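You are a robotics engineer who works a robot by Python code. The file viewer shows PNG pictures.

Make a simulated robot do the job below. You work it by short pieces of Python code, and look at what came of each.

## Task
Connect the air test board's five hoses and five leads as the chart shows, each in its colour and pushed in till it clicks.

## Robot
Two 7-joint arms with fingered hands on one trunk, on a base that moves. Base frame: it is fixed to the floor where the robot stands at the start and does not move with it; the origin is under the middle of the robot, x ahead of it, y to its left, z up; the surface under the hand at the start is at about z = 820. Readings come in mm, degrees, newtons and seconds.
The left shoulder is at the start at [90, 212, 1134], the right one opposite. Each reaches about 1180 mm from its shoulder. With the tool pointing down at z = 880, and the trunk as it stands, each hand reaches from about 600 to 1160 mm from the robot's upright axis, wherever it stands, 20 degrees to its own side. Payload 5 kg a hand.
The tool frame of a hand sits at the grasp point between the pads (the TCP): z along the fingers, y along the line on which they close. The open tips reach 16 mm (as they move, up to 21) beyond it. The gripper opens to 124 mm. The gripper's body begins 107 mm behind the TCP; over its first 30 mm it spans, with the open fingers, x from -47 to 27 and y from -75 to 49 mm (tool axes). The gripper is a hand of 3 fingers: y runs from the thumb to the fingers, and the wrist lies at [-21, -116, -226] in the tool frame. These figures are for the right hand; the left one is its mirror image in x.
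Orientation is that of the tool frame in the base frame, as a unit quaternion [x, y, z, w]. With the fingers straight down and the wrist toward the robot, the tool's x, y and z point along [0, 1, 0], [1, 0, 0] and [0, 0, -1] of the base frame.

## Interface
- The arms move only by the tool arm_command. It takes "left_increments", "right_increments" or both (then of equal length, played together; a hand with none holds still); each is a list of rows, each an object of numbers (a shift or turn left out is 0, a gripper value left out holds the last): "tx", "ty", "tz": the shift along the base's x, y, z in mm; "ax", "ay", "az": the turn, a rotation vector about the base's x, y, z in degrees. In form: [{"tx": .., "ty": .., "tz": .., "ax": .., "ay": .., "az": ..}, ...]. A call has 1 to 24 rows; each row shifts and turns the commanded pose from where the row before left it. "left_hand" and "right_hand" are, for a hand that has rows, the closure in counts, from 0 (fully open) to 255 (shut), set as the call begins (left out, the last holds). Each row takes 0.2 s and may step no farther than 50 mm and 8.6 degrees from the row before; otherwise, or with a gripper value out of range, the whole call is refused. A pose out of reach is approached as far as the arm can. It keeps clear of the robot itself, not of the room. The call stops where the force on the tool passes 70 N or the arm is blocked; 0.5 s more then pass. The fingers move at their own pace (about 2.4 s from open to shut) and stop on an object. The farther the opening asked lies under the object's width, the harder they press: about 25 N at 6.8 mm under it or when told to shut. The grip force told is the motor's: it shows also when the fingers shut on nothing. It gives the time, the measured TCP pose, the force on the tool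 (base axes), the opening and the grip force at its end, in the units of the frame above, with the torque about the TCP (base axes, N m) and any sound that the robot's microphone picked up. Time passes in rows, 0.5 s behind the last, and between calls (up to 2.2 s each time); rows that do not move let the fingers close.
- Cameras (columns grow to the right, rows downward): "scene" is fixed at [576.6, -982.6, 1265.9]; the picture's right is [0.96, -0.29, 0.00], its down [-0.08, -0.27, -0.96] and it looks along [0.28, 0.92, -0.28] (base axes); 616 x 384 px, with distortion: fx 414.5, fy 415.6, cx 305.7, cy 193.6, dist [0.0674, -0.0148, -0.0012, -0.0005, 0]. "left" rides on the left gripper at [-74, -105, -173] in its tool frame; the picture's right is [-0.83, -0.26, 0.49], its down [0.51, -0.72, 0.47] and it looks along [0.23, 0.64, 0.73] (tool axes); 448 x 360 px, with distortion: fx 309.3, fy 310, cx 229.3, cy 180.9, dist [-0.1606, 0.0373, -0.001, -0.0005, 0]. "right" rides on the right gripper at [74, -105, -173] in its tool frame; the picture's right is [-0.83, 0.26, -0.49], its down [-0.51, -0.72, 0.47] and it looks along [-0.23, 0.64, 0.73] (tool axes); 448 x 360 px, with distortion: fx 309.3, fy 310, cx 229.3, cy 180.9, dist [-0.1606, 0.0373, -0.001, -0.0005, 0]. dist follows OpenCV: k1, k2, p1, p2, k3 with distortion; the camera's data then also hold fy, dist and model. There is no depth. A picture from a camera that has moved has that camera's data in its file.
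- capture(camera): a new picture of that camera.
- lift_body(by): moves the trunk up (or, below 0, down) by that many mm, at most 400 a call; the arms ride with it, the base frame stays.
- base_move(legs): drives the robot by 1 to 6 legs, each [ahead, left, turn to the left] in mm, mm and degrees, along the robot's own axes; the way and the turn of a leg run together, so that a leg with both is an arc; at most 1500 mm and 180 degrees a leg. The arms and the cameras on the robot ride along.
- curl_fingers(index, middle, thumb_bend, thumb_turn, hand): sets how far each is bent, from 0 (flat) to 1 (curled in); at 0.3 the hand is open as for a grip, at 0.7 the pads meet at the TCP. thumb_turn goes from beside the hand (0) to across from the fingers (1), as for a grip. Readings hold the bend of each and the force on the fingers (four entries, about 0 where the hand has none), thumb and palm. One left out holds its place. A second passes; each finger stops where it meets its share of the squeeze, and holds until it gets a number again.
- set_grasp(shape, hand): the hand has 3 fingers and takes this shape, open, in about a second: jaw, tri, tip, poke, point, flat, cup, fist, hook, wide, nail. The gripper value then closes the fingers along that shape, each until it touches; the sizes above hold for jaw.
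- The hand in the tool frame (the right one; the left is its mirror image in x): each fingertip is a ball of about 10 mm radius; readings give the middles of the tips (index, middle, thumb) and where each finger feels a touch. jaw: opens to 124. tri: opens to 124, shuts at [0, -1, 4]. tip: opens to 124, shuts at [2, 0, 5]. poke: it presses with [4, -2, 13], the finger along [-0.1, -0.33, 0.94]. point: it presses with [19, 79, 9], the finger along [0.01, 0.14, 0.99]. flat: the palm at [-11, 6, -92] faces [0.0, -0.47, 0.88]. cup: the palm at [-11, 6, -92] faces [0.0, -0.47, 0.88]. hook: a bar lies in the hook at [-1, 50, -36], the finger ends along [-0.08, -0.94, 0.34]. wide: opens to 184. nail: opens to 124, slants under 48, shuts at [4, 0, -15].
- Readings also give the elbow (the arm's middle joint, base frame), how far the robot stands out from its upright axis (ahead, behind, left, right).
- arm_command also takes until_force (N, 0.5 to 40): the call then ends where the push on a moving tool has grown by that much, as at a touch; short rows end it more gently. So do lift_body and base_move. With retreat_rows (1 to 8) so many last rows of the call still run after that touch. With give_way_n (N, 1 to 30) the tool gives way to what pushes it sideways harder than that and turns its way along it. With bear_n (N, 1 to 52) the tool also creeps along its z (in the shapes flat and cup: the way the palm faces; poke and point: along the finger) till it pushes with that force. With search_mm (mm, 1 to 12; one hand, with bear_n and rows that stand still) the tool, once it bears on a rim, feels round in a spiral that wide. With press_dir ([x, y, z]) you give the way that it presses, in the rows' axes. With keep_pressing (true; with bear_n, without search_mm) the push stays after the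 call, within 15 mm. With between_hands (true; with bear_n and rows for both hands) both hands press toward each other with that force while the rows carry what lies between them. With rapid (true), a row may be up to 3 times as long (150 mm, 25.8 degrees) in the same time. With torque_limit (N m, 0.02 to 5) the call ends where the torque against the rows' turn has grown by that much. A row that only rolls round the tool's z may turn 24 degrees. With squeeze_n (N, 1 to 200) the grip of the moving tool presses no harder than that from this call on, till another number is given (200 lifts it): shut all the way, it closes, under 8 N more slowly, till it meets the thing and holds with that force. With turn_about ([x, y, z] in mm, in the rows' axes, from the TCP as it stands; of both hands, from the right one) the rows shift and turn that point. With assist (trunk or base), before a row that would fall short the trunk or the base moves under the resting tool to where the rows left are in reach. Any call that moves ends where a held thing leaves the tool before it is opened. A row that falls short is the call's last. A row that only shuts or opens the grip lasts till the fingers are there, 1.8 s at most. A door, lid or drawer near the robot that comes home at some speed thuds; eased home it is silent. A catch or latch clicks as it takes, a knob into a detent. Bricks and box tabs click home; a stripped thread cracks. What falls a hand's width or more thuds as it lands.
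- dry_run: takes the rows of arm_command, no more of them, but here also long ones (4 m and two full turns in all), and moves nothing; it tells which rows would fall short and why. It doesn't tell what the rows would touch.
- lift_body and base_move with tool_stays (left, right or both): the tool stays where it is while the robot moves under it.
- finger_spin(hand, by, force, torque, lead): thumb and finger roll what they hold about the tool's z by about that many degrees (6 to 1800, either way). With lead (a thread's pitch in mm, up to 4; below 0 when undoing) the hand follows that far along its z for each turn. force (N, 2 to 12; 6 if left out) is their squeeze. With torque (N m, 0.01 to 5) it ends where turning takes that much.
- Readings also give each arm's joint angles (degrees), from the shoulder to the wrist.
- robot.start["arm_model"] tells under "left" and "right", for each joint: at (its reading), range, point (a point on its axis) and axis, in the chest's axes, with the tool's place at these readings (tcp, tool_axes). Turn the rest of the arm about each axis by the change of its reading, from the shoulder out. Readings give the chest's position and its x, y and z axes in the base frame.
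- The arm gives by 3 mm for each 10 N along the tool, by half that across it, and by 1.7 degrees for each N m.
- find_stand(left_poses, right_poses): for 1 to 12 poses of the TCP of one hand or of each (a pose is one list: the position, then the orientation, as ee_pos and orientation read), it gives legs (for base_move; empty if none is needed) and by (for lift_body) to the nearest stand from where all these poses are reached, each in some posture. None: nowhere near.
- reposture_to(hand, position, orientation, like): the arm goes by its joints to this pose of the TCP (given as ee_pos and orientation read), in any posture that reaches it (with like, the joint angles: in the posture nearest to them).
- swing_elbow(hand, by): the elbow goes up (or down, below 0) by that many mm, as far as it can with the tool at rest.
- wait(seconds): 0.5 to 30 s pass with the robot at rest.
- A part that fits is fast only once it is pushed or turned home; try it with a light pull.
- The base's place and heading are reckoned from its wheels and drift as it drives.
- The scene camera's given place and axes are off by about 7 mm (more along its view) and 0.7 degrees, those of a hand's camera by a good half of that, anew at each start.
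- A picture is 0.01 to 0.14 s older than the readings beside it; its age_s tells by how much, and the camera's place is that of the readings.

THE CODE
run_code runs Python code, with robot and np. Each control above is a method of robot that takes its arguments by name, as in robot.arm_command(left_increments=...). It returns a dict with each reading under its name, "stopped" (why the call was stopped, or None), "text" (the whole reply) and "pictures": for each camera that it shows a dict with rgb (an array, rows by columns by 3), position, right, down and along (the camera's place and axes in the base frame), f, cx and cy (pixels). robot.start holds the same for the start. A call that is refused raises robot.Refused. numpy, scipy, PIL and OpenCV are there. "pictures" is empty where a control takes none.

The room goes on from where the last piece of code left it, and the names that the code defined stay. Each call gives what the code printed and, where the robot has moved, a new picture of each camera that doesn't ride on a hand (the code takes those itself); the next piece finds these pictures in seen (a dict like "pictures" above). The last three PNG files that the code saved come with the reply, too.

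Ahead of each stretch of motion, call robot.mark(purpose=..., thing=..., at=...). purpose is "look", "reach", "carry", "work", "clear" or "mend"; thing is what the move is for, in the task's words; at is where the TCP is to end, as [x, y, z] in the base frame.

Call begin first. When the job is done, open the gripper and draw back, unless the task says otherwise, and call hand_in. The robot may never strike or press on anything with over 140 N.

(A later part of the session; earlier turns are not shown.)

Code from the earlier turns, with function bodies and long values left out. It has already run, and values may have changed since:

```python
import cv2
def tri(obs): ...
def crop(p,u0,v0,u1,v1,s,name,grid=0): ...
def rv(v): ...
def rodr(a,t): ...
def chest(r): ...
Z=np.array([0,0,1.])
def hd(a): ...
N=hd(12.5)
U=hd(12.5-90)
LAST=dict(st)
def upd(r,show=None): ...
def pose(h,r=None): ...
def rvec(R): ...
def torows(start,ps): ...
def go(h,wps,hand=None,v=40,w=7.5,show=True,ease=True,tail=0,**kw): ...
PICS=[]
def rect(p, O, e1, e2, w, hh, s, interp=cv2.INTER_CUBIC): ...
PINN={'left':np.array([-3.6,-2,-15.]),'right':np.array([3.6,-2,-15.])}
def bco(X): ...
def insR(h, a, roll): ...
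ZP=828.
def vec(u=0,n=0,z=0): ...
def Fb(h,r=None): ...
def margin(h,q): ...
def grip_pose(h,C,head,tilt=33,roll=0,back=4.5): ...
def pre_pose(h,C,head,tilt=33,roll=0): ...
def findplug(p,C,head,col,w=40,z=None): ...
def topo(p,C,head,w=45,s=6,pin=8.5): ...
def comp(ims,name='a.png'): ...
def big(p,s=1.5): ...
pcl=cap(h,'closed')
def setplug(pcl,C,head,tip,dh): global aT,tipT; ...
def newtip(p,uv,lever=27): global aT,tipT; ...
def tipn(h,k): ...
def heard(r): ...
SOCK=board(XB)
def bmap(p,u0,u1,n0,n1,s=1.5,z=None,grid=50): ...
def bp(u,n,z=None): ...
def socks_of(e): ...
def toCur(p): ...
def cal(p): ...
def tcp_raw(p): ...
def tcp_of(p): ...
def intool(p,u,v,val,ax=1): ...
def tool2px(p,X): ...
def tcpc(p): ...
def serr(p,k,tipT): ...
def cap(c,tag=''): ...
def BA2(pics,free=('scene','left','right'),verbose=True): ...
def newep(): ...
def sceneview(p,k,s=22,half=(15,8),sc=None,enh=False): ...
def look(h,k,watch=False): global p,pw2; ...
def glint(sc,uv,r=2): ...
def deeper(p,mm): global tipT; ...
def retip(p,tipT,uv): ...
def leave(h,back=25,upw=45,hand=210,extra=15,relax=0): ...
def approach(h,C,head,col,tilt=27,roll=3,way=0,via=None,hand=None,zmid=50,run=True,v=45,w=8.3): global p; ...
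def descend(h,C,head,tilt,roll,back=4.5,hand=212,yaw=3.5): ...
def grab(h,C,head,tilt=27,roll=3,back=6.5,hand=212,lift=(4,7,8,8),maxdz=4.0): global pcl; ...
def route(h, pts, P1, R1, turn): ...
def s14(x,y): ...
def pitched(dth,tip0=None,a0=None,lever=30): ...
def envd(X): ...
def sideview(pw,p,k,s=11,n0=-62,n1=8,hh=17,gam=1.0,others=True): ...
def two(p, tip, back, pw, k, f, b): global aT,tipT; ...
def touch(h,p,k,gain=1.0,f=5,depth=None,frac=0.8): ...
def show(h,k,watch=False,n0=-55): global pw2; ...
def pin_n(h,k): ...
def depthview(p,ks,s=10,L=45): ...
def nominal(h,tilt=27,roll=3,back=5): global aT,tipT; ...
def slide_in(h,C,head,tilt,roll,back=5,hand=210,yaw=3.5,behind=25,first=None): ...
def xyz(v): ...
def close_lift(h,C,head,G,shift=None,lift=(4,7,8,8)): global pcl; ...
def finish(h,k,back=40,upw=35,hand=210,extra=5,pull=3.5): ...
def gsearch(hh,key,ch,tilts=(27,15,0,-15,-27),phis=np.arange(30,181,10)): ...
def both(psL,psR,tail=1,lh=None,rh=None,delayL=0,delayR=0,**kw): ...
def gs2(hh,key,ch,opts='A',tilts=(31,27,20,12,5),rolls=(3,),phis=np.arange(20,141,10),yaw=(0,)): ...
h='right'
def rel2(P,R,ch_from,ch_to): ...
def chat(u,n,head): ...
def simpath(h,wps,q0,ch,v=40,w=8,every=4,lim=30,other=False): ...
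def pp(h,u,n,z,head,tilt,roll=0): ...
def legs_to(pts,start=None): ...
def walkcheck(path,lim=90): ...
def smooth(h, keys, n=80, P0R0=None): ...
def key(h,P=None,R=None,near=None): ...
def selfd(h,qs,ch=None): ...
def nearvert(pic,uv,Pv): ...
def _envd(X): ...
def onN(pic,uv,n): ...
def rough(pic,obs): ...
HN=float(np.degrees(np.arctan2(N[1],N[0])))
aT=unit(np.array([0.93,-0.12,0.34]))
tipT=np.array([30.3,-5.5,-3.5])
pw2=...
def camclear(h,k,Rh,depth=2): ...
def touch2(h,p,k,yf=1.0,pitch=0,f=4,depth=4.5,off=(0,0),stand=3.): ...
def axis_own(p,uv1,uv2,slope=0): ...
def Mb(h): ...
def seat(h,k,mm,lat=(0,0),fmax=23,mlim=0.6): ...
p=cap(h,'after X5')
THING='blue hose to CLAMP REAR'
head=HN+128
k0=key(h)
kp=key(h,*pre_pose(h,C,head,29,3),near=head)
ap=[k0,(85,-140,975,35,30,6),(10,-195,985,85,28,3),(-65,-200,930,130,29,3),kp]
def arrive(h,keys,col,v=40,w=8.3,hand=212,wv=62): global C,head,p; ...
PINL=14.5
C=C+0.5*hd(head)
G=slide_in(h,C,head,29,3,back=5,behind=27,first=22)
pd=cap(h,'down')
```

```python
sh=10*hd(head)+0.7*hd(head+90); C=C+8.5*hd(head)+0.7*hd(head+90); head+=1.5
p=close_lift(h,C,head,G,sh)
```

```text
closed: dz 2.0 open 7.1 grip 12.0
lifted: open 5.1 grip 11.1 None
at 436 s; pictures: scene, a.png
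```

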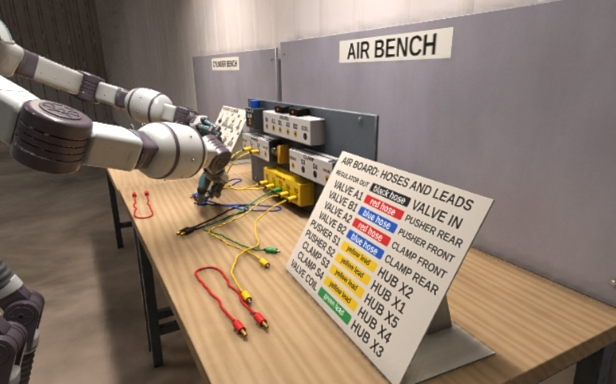

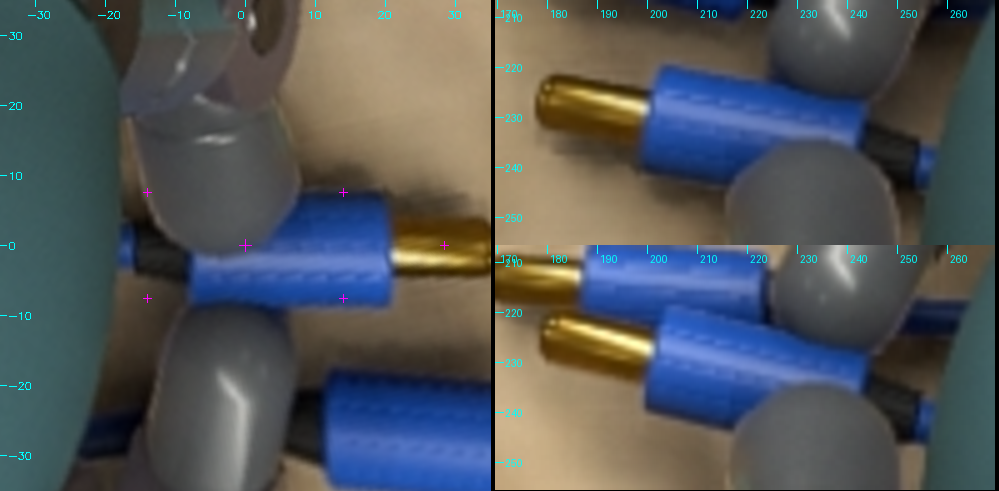

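```python
robot.mark(purpose='mend',thing=THING,at=list(map(float,pose(h)[0]+34*hd(head+90)-27*Z)))
P,R=pose(h); D_=34*hd(head+90)+6*hd(head)
r=go(h,[(P+D_*0.7-8*Z,R),(P+D_-24*Z,R)],v=14,show=False)
r=upd(robot.arm_command(**{h+'_increments':[{'tx':0.}]*2},bear_n=3,press_dir=[0,0,-1]))
r=upd(robot.arm_command(**{h+'_increments':[{'tx':0.}]*2,h+'_hand':212}),h)
C=C+D_+6.5*hd(head); pd=cap(h,'down'); print(findplug(pd,C,head,'b'),bco(C)); comp([topo(pd,C,head,w=55,s=6,pin=PINL),big(pd,1.3)])
print(((pose(h)[0]+pose(h)[1]@PINN[h]-C)@np.c_[hd(head),hd(head+90),Z]).round(1))
```

```text
t 440.4 stop None P [573.4, 395.7, 817.8] F [-1.1, 0.0, -0.1] M [0.0, -0.03, 0.01] open 21.4 grip 0.1
   q [71.8, 40.6, -81.2, 86.6, 101.3, -44.9, -11.2] elb [316.5, -70.4, 1136.2] tips [[5.1, 20.9, -14.4], [-13.1, -3.9, -56.0], [3.0, -22.1, -16.6]] ff [0.0, 0.0, 0.1, 0.0, 0.0, 0.1]
    ["right joints allow a turn about the tool's z of: [190.0, -150.0]"]
(array([565.86180944, 398.60821594, 828.        ]), np.float64(157.297670388112), np.float64(30.716533627750955), np.float64(17.630479327718078)) [[-103.43148072 -262.54907741  828.        ]]
[-9.8 -2.   4.8]
at 440 s; pictures: scene, a.png
```

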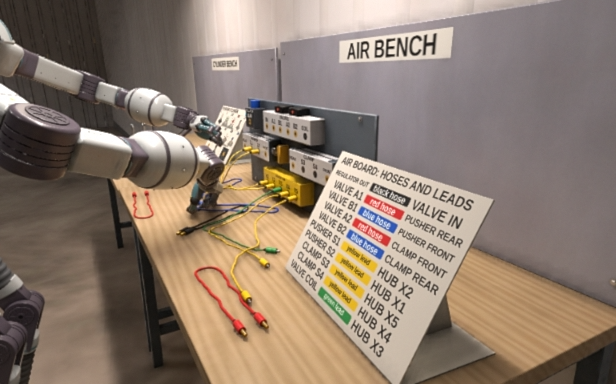

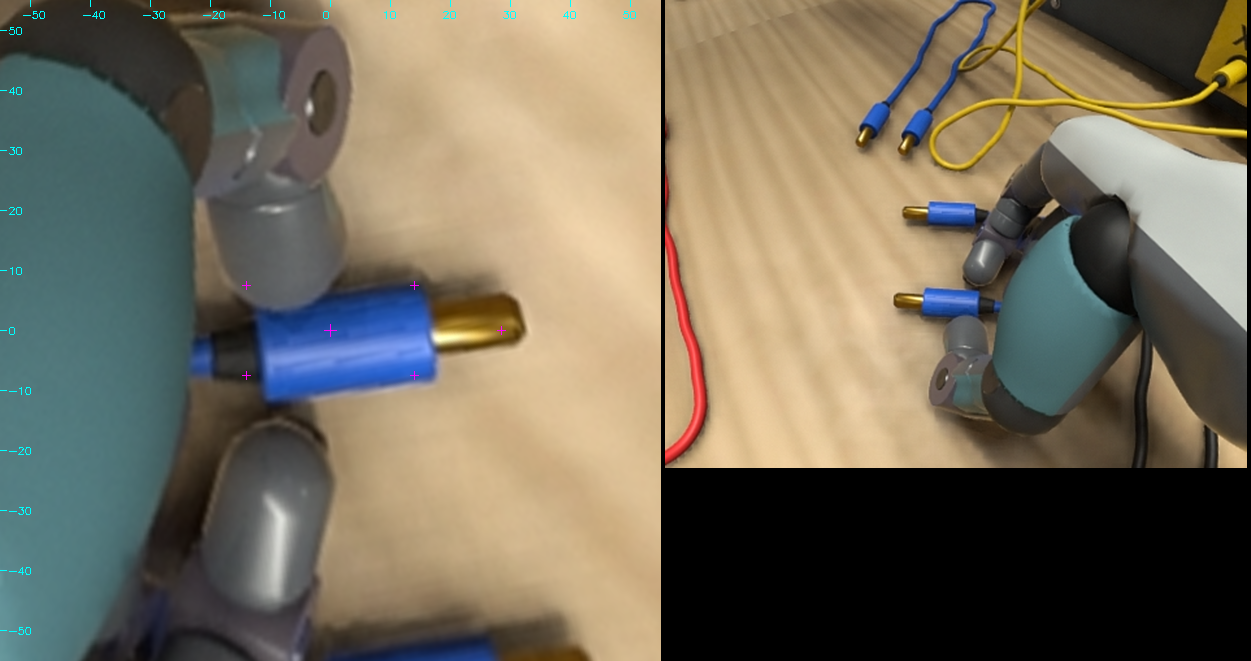

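```python
C=C+2.7*hd(head)-2*hd(head+90); head+=7.5
G,Rg=grip_pose(h,C,head-3.5,25,3,4); P,R=pose(h)
robot.mark(purpose='reach',thing=THING,at=list(map(float,G)))
r=go(h,[(P+3*Z,R),(G+4*Z,Rg)],v=8,w=4,show=False)
r=upd(robot.arm_command(**{h+'_increments':[{'tx':0.}]*3},bear_n=6,press_dir=[0,0,-1])); print('down',((pose(h)[0]-G)@np.c_[hd(head),hd(head+90),Z]).round(1),r[h+'_force'],r[h+'_finger forces'])
p=close_lift(h,C,head,G,None)
```

```text
down [ 1.   0.4 -0.6] [-1.2, 1.6, 6.5] [5.8, 0.1, 0.0, 0.0, 0.4, 0.1]
closed: dz -1.0 open 10.3 grip 12.4
lifted: open 8.4 grip 11.3 None
at 446 s; pictures: scene, a.png
```

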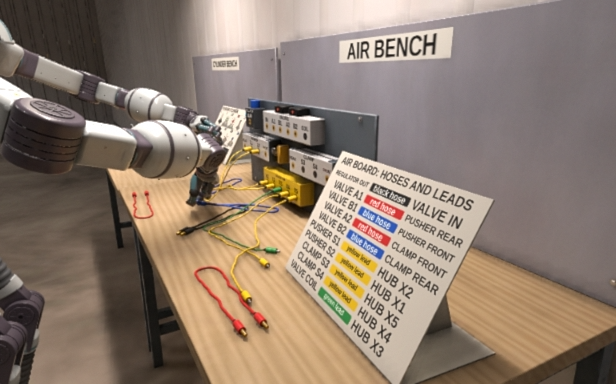

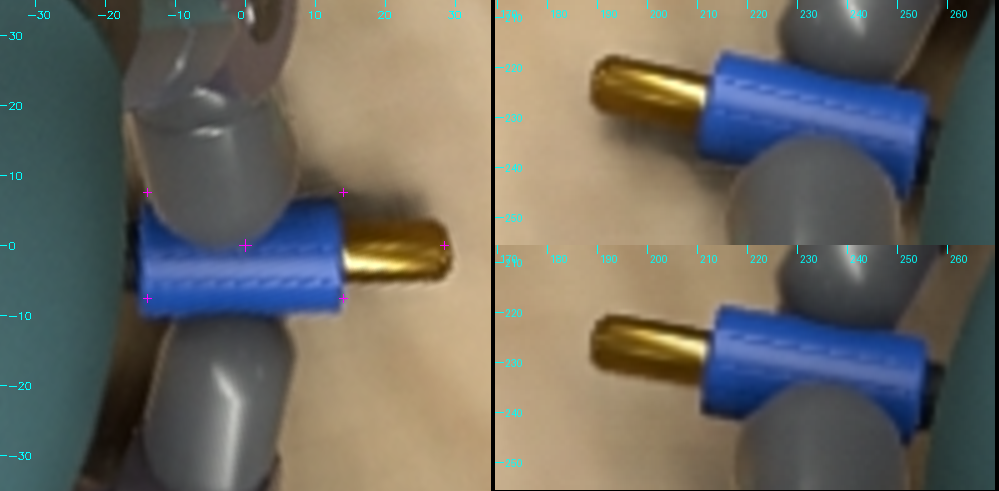

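```python
k='CR'; PINL=15; setplug(pcl,C,head,(29.3,-0.7),1); newtip(p,(188.6,225.2),lever=32); deeper(p,0.8); print(tipT.round(1),aT.round(3))
R=insR(h,aT,5); P=SOCK[k]-17*N-R@tipT; kf=key(h,P,R,near=HN); k0=key(h,near=150); print(k0,kf)
t1=[k0,(-135,-295,920,146,32,3),(-150,-325,1050,125,50,3),(-110,-325,1165,95,62,3)]
t2=[t1[-1],(-10,-275,1140,58,54,3),(75,-165,1035,26,36,5),(94,-95,993,kf[3]+1,kf[4]+1,kf[5]),kf]
qs=simpath(h,smooth(h,t1),np.array(LAST[h+'_joint angles']),chest(LAST),v=26,w=6,lim=35,every=6,other=True)
qs2=simpath(h,smooth(h,t2),qs[-1],chest(LAST),v=26,w=6,lim=35,every=6,other=True)
if min(margin(h,q) for q in qs)>8:
    robot.mark(purpose='carry',thing=THING,at=list(map(float,P+32*N)))
    r=go(h,smooth(h,t1),v=26,w=6,tail=0); p=cap(h,'apex'); sc=cap('scene')
    comp([big(p,1.5),crop(sc,150,100,330,280,4,'tmp.jpg',20)])
```

```text
tipT [33.1 -4.1  0.4] aT [ 0.901 -0.084  0.425] px [[189.  222.4]]
[32.3 -5.2  1.8] [ 0.883 -0.133  0.45 ]
(np.float64(-103.5), np.float64(-262.7), np.float64(854.9), np.float64(152.2), np.float64(25.1), np.float64(3.0)) (np.float64(94.0), np.float64(-50.3), np.float64(985.1), np.float64(7.5), np.float64(26.3), np.float64(5.0))
   0 [-110. -269.  865.] [ 74.  40. -80.  90. 100. -50. -14.] m 54 elb [ 282. -619. 1147.]
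   6 [-147. -319. 1002.] [ 76.  50. -77. 108. 103. -43.  16.] m 36 elb [ 333. -670. 1184.]
   12 [-125. -325. 1138.] [ 78.  63. -75. 127.  70. -26.  78.] m 17 elb [ 382. -750. 1237.]
   14 [-110. -325. 1165.] [ 75.  65. -69. 131.  55. -29.  98.] m 13 elb [ 388. -771. 1234.]
  min m 13 {}
   0 [-101. -322. 1165.] [ 73.  65. -67. 132.  50. -31. 103.] m 12 elb [ 388. -777. 1231.]
   6 [  -8. -274. 1139.] [ 67.  61. -60. 134.  23. -65. 131.] m 10 elb [ 374. -763. 1194.]
   12 [  66. -184. 1050.] [ 70.  47. -64. 116.  22. -89. 135.] m 26 elb [ 319. -670. 1155.]
   18 [ 94. -62. 987.] [  76.   28.  -65.   82.   23. -100.  137.] m 15 elb [ 207. -544. 1145.]
   19 [ 94. -50. 985.] [ 77.  27. -65.  79.  23. -99. 136.] m 16 elb [ 199. -537. 1147.]
  min m 9 {('board', 'cam'): (26, 19)}
t 449.0 stop None P [505.2, 395.3, 1153.6] F [-0.1, 0.0, 0.4] M [0.02, 0.05, -0.02] open 7.9 grip 11.5
   q [73.9, 64.9, -68.2, 130.6, 56.6, -28.8, 96.2] elb [201.6, -209.4, 1234.8] tips [[6.1, 13.7, -15.0], [-12.6, -2.5, -70.6], [2.4, -16.1, -17.9]] ff [10.2, 0.1, 0.0, 0.0, 10.2, 0.0]
    ["right joints allow a turn about the tool's z of: [160.0, -360.0]"]
at 449 s; pictures: scene, a.png
```

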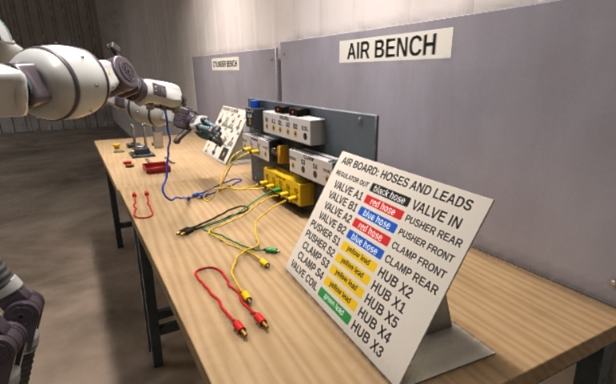

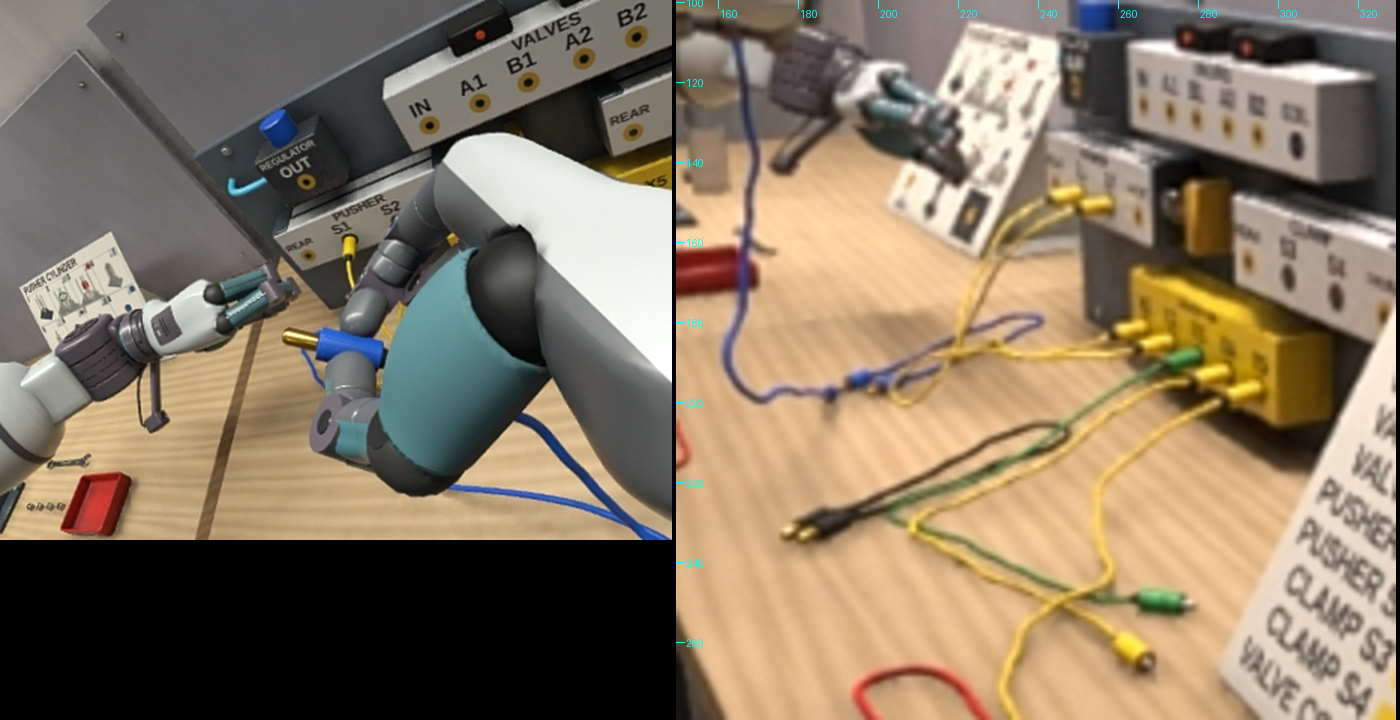

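```python
t2[0]=key(h)
r=go(h,smooth(h,t2),v=26,w=6,tail=2); look(h,k,True)
sc=cap('scene'); comp([bmap(sc,-400,400,-480,40,s=1.1),sideview(sc,p,k,s=10,n0=-75,hh=20,gam=.7)],'b.png')
```

```text
t 454.0 stop None P [828.7, 262.6, 971.0] F [-0.3, -0.6, -0.7] M [0.0, 0.0, 0.03] open 6.1 grip 11.2
   q [76.6, 25.9, -64.8, 78.5, 22.3, -99.4, 135.3] elb [380.2, 37.0, 1144.6] tips [[5.6, 12.1, -13.9], [-13.3, -3.2, -71.9], [5.7, -14.6, -16.0]] ff [11.8, 0.0, 0.0, 0.0, 11.1, 0.2]
    ["right joints allow a turn about the tool's z of: [60.0, -360.0]"]
socks ['B1', 'A2', 'B2', 'S3'] [ 0.5 -1.4 -0.3  0.  -0.   0. ]
err u,n,z [ -0.2 -16.5   0.7] axis [ 0.  1. -0.] tip px [[188.6 225.2]]
at 454 s; pictures: scene, a.png, b.png
```

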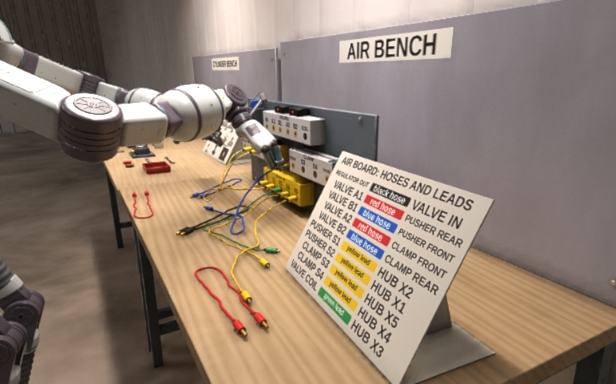

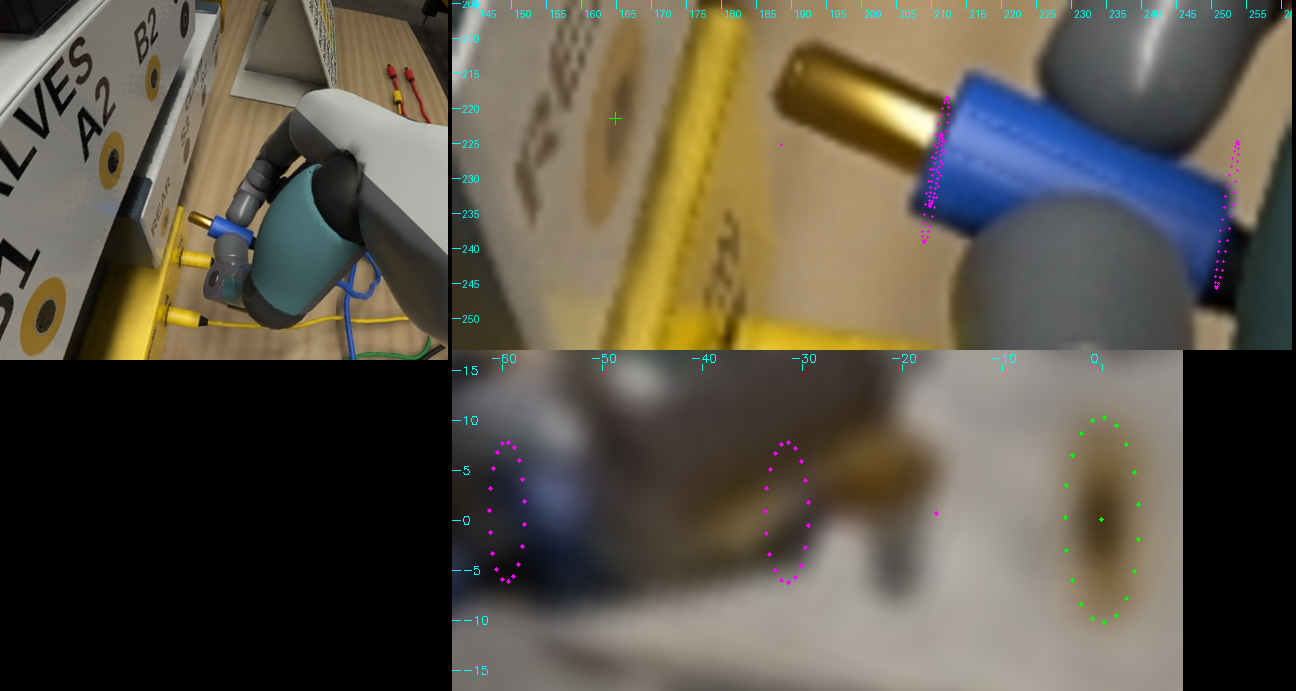

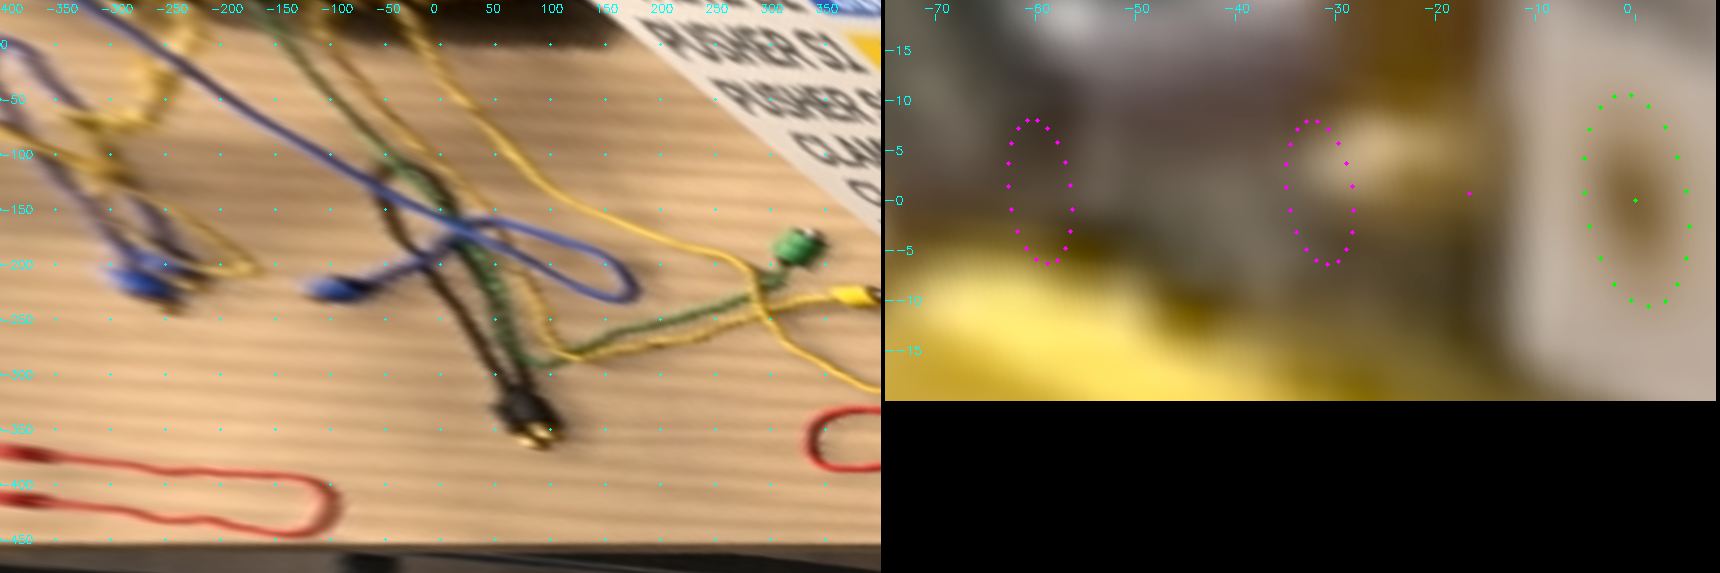

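```python
two(p,(188.8,214.8),(252,242.3),pw2,k,(-19,5.3),(-58,-1.5))
pA=[q for q in PICS if q['tag']=='apex'][-1]; pC=[q for q in PICS if q['tag']=='C' and q['cam']=='left'][-1]
X,e=tri([(cal(pA),320,23.3),(cal(sc),277.3,109),(cal(pC),(1259−765)/1.7,316/1.7)] if False else [(cal(pA),320,23.3),(cal(sc),277.3,109),(cal(pC),(1259-765)/1.7,316/1.7)]); print(bco(X).round(),e)
```

```text
Traceback (most recent call last):
  File "code217", line 4
    X,e=tri([(cal(pA),320,23.3),(cal(sc),277.3,109),(cal(pC),(1259−765)/1.7,316/1.7)] if False else [(cal(pA),320,23.3),(cal(sc),277.3,109),(cal(pC),(1259-765)/1.7,316/1.7)]); print(bco(X).round(),e)
                                                                  ^
SyntaxError: invalid character '−' (U+2212)
at 454 s; pictures: none, as the robot has not moved
```

```python
two(p,(188.8,214.8),(252,242.3),pw2,k,(-19,5.3),(-58,-1.5))
pA=[q for q in PICS if q['tag']=='apex'][-1]; pC=[q for q in PICS if q['tag']=='C' and q['cam']=='left'][-1]
X,e=tri([(cal(pA),320,23.3),(cal(sc),277.3,109),(cal(pC),(1259-765)/1.7,316/1.7)]); print(bco(X).round(),e)
def face(pic,n,u0=-330,u1=230,z0=1040,z1=1190,s=2.5):
    im=np.ascontiguousarray(rect(cal(pic),SOCK['X3']*[1,1,0]+(u0+u1)/2*U+n*N+(z0+z1)/2*Z,U,Z,(u1-u0)/2,(z1-z0)/2,s))
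    for z in range(int(np.ceil(z0/20))*20,z1,20): cv2.putText(im,str(z),(0,int((z1-z)*s)+4),0,.35,(0,255,255),1); cv2.line(im,(35,int((z1-z)*s)),(im.shape[1],int((z1-z)*s)),(0,120,120),1)
    for u in range(int(np.ceil(u0/50))*50,u1,50): cv2.putText(im,str(u),(int((u-u0)*s)-10,10),0,.35,(0,255,255),1)
    return im
n_=float(bco(X)[0][1]); comp([np.vstack([face(pA,n_),face(sc,n_)])])
for pit in(0,5,10):
    a=(tcpc(p)[1]@aT)@np.c_[U,N,Z]; Rh=rodr(U,np.radians(-pit))@rodr(Z,np.arctan2(a[0],a[1]))@pose(h)[1]; print(pit,camclear(h,k,Rh))
```

```text
tipT [35.9 -0.6 -2.2] aT [0.955 0.057 0.291] axis [0.201 0.967 0.155] err [  5.  -15.8   5.5]
[[ -15.    5. 1144.]] [array([-0.6, -0.3]), array([0.1, 0.4]), array([ 0. , -0.3])]
0 [   8.  -31. 1165.]
5 [   8.  -15. 1166.]
10 [8.000e+00 1.000e+00 1.166e+03]
at 454 s; pictures: a.png
```

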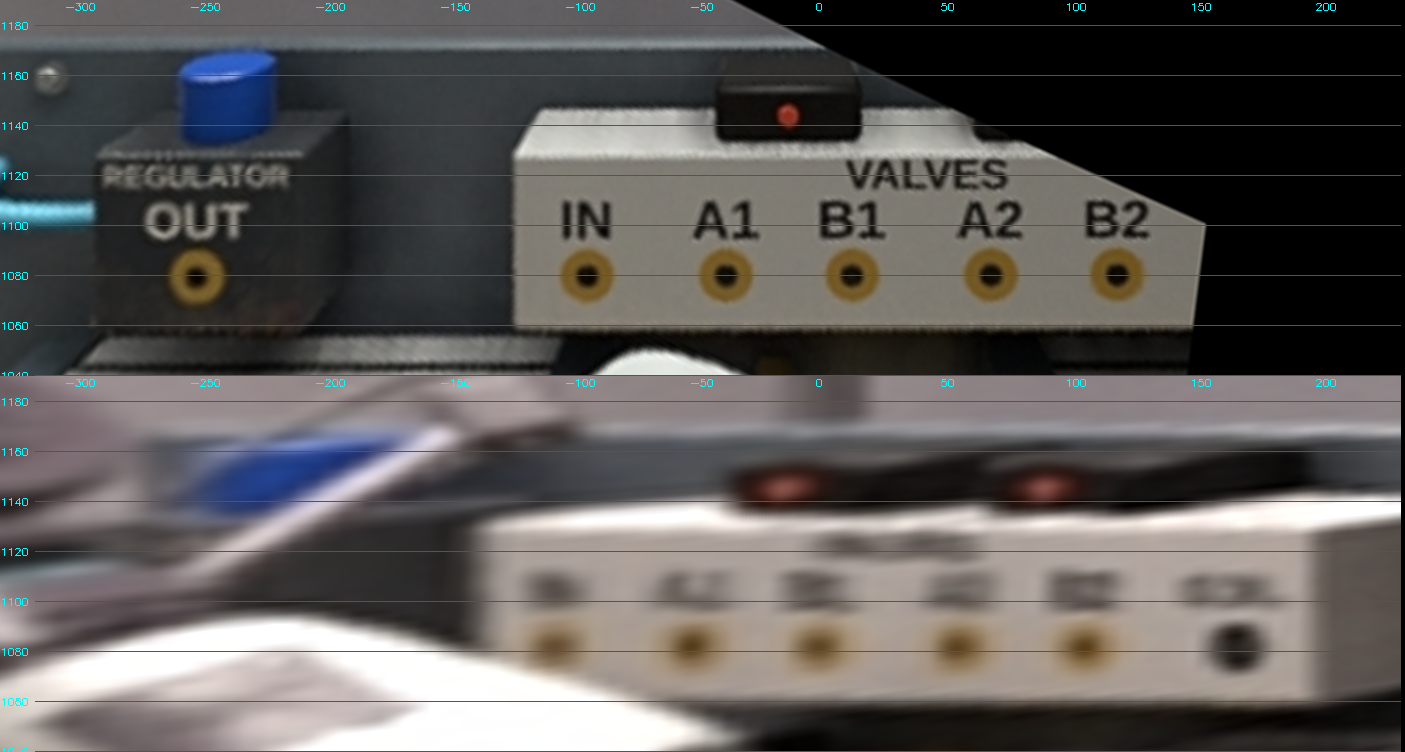

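```python
def align2(h,p,k,yf=1.0,pitch=0,stand=5.):
    e=serr(p,k,tipT); P,R=tcp_of(p); a=(tcpc(p)[1]@aT)@np.c_[U,N,Z]
    w=np.radians(rvec(rodr(U,np.radians(-pitch))@rodr(Z,np.arctan2(a[0],a[1])*yf)))
    n1=-e[1]-stand; m=max(2,int(np.ceil(max(abs(n1)/5,np.degrees(np.linalg.norm(w))/3)))); T0=P+R@tipT; D=-e[0]*U+n1*N-e[2]*Z
    ps=[(T0+D*t-rv(w*t)@R@tipT,rv(w*t)@R) for t in np.arange(1,m+1)/m]
    robot.mark(purpose='work',thing=THING,at=list(map(float,P+(PINL-e[1])*N)))
    r=upd(robot.arm_command(**{h+'_increments':torows((P,R),ps)+[{'tx':0.}]})); print(r['stopped'],Fb(h),r[h+'_grip_force'],r[h+'_joint angles']); return r
r=align2(h,p,k,1.0,5,6); look(h,k,True)
```

```text
None [-0.4 -0.1 -1.1] 11.0 [77.7, 27.5, -65.0, 77.6, 26.3, -93.6, 122.6]
socks ['B1', 'A2', 'B2', 'S3'] [ 1.  -0.8  0.8 -0.   0.  -0. ]
err u,n,z [-0.5 -6.2  1.2] axis [-0.    1.    0.07] tip px [[188.8 214.8]]
at 456 s; pictures: scene, a.png
```

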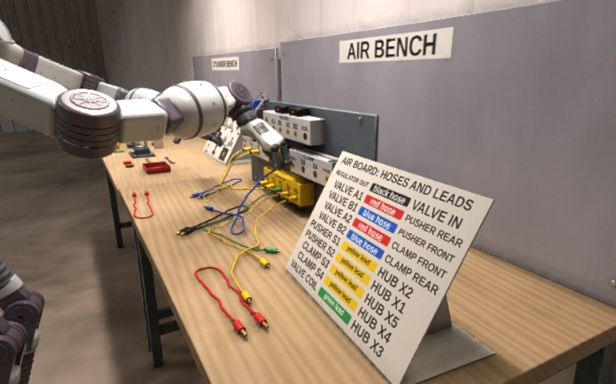

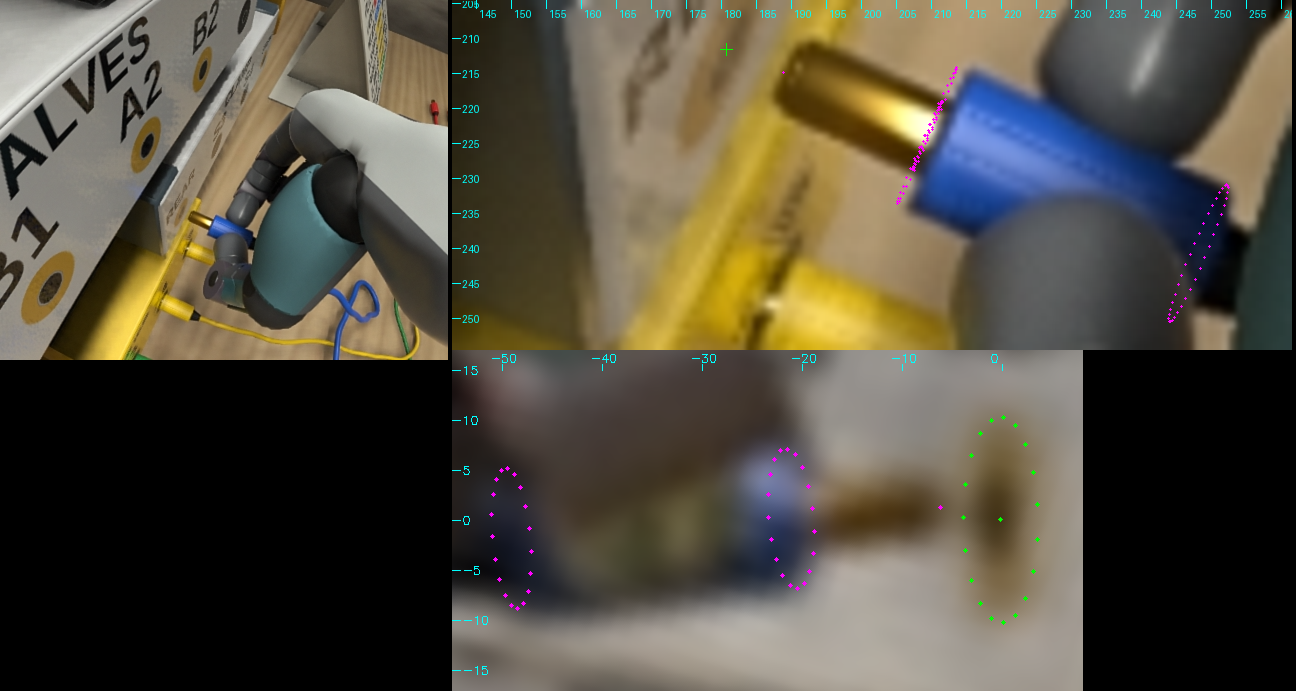

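```python
r=touch2(h,p,k,0,0,f=5,depth=9,off=(0,0.5),stand=2.)
look(h,k,True)
```

```text
touch stopped in row 9 (ri [-0.4  6.6 -0.9] [ 1.9 -2.  -1.2] grip 24.6 []
socks ['B1', 'A2', 'B2', 'S3'] [ 1.1 -0.7 -0.2  0.   0.   0. ]
err u,n,z [ 1.2  4.5 -0.6] axis [0.   1.   0.07] tip px [[188.8 214.8]]
at 459 s; pictures: scene, a.png
```

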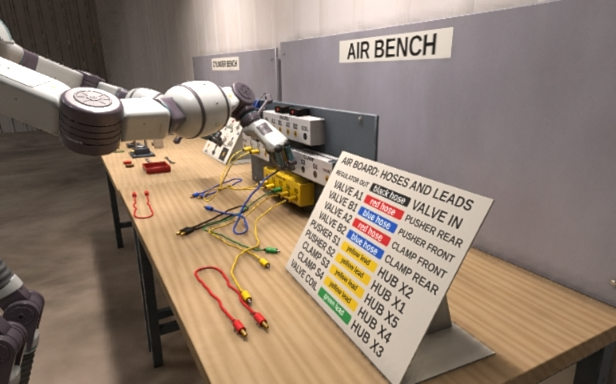

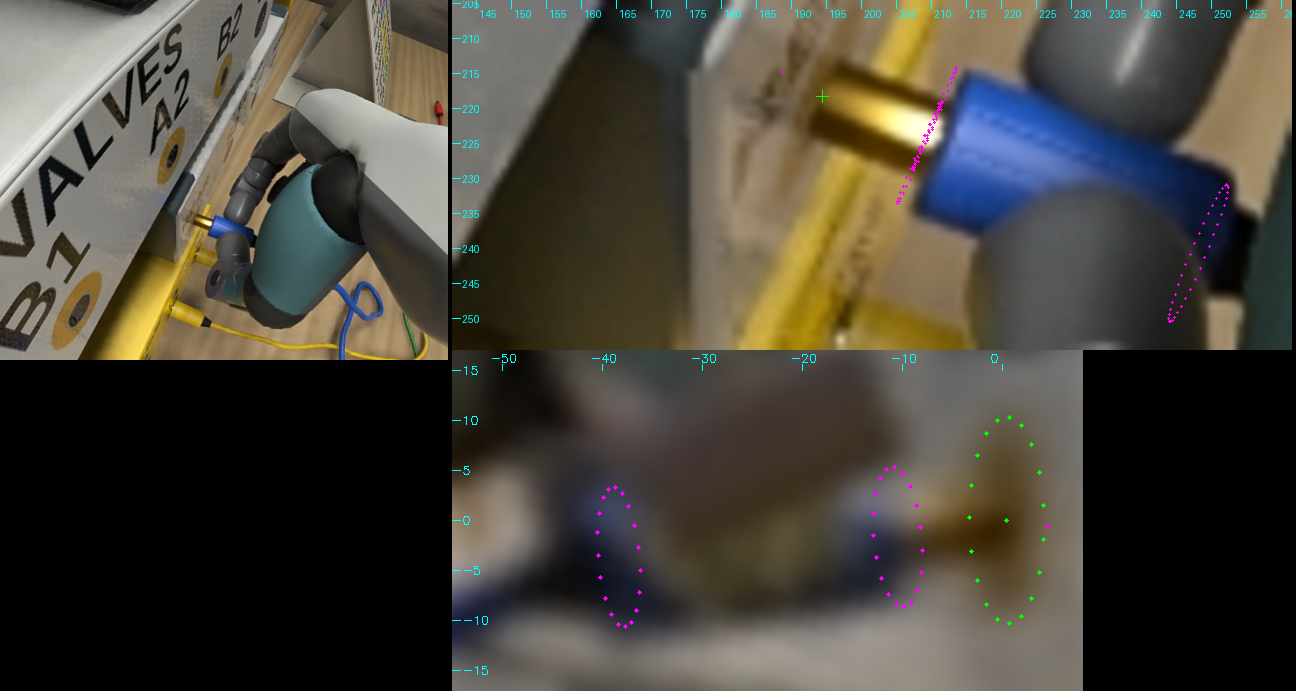

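```python
ok=seat(h,k,10.5,(0.8,3.0))
look(h,k,True)
```

```text
seat [ 0.2 13.9  3.4] [-0.9 -7.1 -0.2] [ 0.05 -0.    0.01] grip 25.0 [] None
seat [-0.5 14.9  3. ] [ -1.1 -15.2   0.6] [ 0.12 -0.05 -0.05] grip 25.1 [] None
socks ['A2', 'COIL'] [0.5 0.2 0.4 0.  0.  0.1]
err u,n,z [ 0.9 13.7  3.1] axis [0.   1.   0.07] tip px [[188.8 214.8]]
at 462 s; pictures: scene, a.png
```

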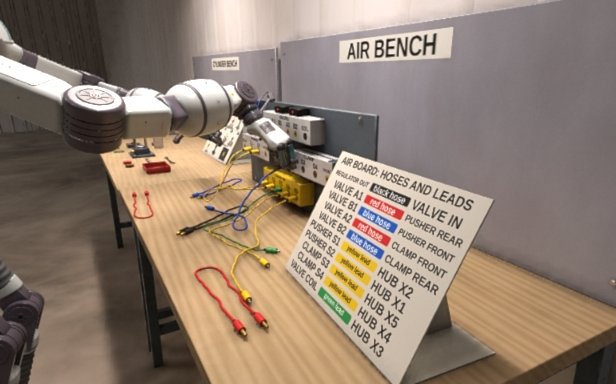

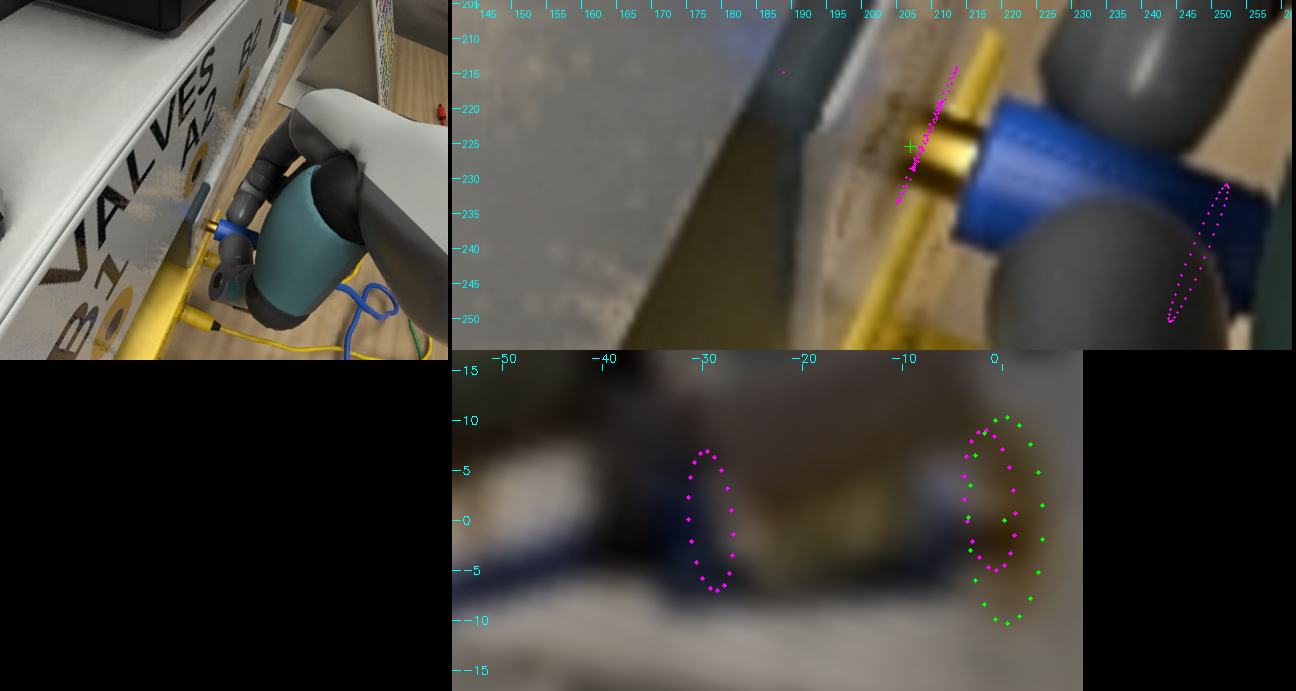

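```python
def more(h,k,n=3,fmax=27):
    for it in range(n):
        F=Fb(h)
        r=upd(robot.arm_command(**{h+'_increments':[vec(F[0]/5,1.5,F[2]/5)]*2+[{'tx':0.}]})); F=Fb(h); print(tipn(h,k),F,Mb(h),'grip',r[h+'_grip_force'],'open',r[h+'_opening'],heard(r),r['stopped'])
        if heard(r) or r['stopped'] or -F[1]>fmax or np.abs(Mb(h)).max()>0.7: break
    return any('snap' in x for x in heard(r))
ok=more(h,k,2,25)
p=cap(h,k); comp([depthview(p,[k],L=50),big(p,1.5)])
```

```text
[-0.9 17.5  4.1] [ -0.6 -17.1   0.5] [ 0.11  0.02 -0.24] grip 25.0 open 6.4 [] None
[-1.3 18.7  3.9] [ -0.2 -20.2  -0.1] [ 0.15  0.03 -0.24] grip 25.2 open 6.3 [] None
at 463 s; pictures: scene, a.png
```

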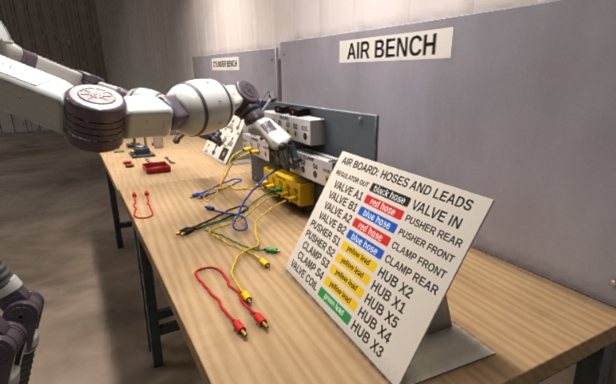

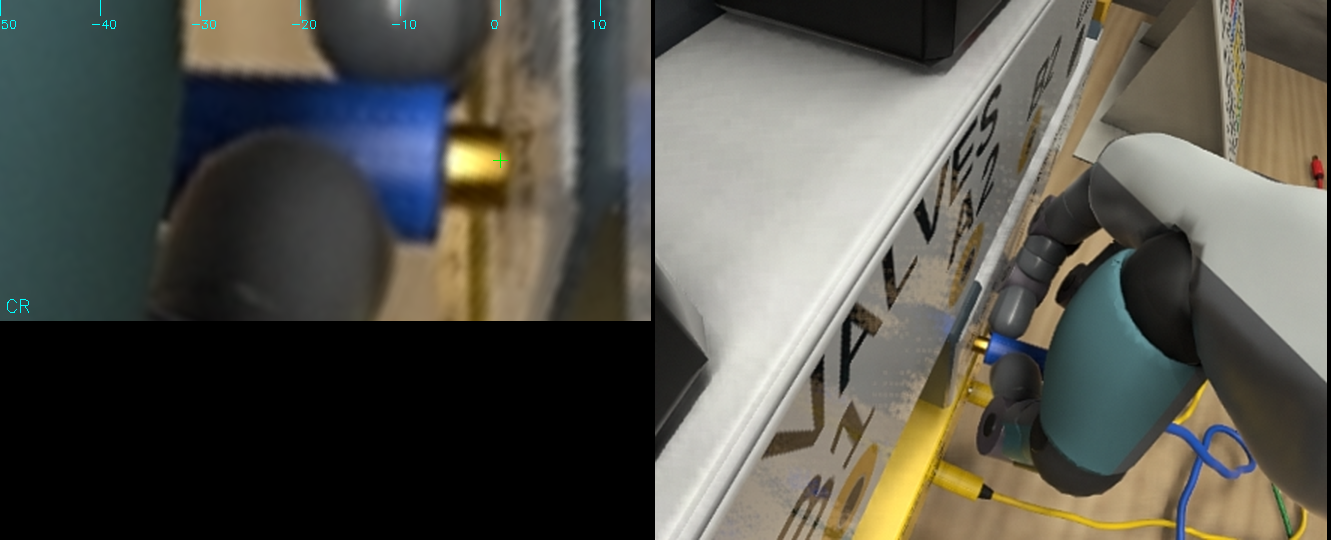

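```python
def to_shoulder(h,k,gap,tilt=26,roll=None,dz=0.5,hand=214):
    sg=1 if h=='right' else -1; F=Fb(h); d=-F[1]/2.2
    r=upd(robot.arm_command(**{h+'_increments':[vec(0,-d/3,0)]*3}))
    r=upd(robot.arm_command(**{h+'_increments':[{'tx':0.}]*2,h+'_hand':hand}))
    k0=key(h,near=HN); s=bco(SOCK[k])[0]; roll=k0[5] if roll is None else roll
    P,R=pp(h,s[0],-(gap+29+15),s[2]+dz,HN-sg*8,tilt,roll)
    r=go(h,[(P,R)],v=9,w=3.5,show=False)
    r=upd(robot.arm_command(**{h+'_increments':[{'tx':0.}]*3,h+'_hand':255},squeeze_n=14)); print(pin_n(h,k),Fb(h),r[h+'_opening'],r[h+'_grip_force'])
    print(((pose(h)[0]+np.array(LAST[h+'_fingertips'])@pose(h)[1].T-SOCK[k])@np.c_[U,N,Z]).round(1)[[0,2]].tolist())
print(key(h))
to_shoulder(h,k,6)
look(h,k,True); comp([depthview(p,[k],L=70),big(p,1.5)],'b.png')
```

```text
(np.float64(94.4), np.float64(-16.0), np.float64(987.2), np.float64(18.5), np.float64(21.4), np.float64(5.0))
[  0.3 -50.1   1.4] [-1.  -0.5 -0.4] 0.2 7.5
[[9.6, -48.1, 0.9], [-11.3, -49.8, 2.4]]
socks ['A2', 'B2', 'S3'] [ 1.3 -1.1  0.6 -0.  -0.   0. ]
err u,n,z [  8.  -17.3   4. ] axis [0.21 0.97 0.15] tip px [[188.8 214.8]]
at 469 s; pictures: scene, a.png, b.png
```

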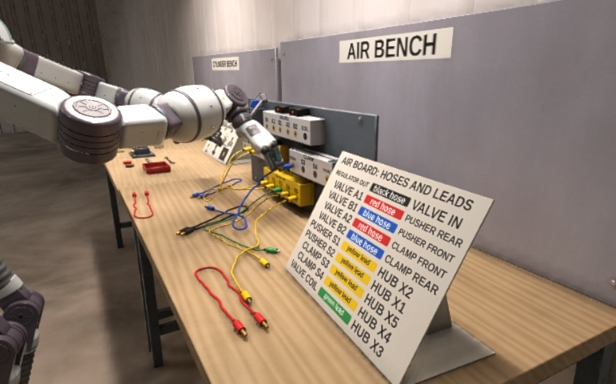

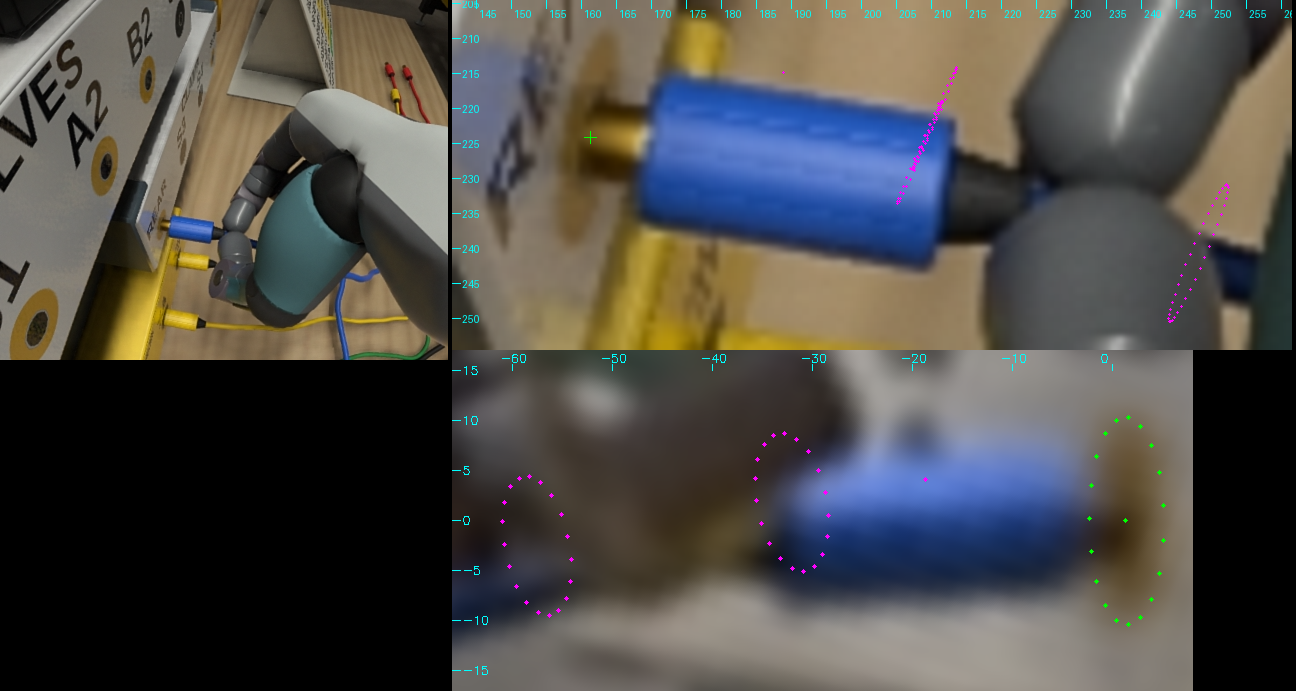

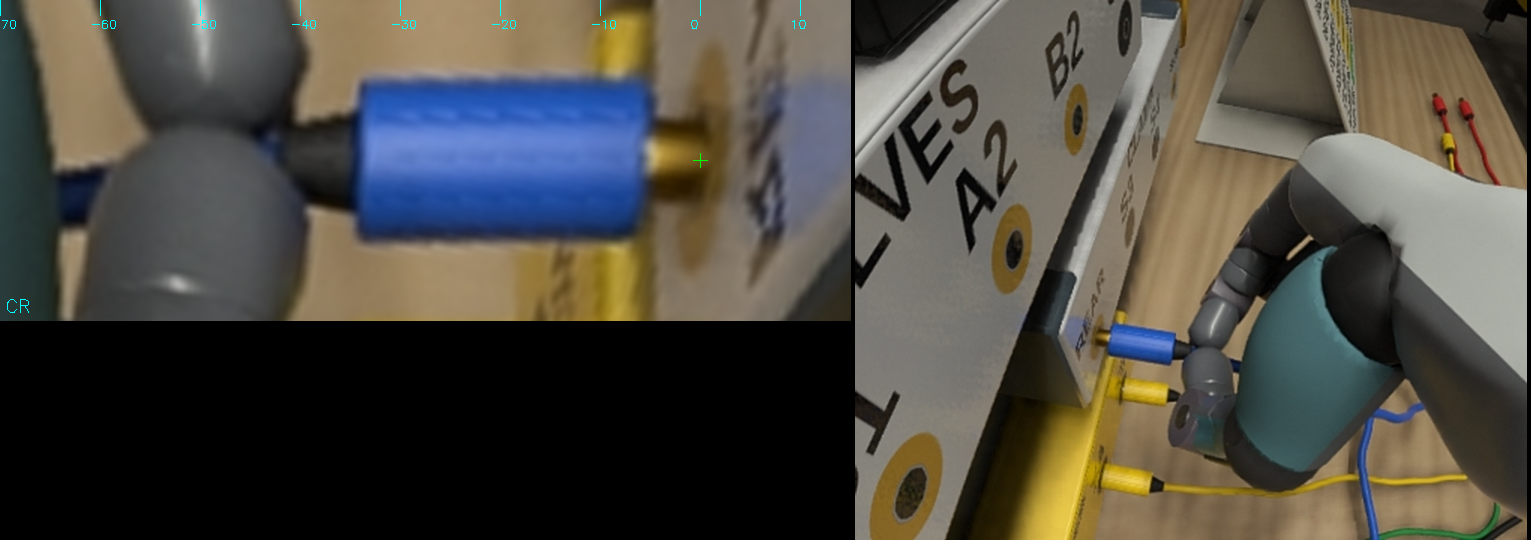

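```python
r=upd(robot.arm_command(**{h+'_increments':[vec(0,2,-0.6)]*4+[vec(0,1.5,0)]*7+[{'tx':0.}]},squeeze_n=25)); print(pin_n(h,k),Fb(h),Mb(h),'grip',r[h+'_grip_force'],'open',r[h+'_opening'],heard(r),r['stopped'])
if not heard(r) and -Fb(h)[1]<24 and abs(Fb(h)[[0,2]]).max()<7: ok=more(h,k,1,28)
look(h,k,True); comp([depthview(p,[k],L=70),big(p,1.5)],'b.png')
```

```text
[ -0.8 -41.    0.9] [ -2.9 -27.    1.3] [ 0.33 -0.05  0.1 ] grip 24.5 open 0.2 ['heard: snap'] None
socks ['A2', 'B2', 'S3'] [ 0.5 -1.2  1.6  0.  -0.1 -0. ]
err u,n,z [ 7.7 -8.3  3.4] axis [0.21 0.97 0.16] tip px [[188.8 214.8]]
at 471 s; pictures: scene, a.png, b.png
```

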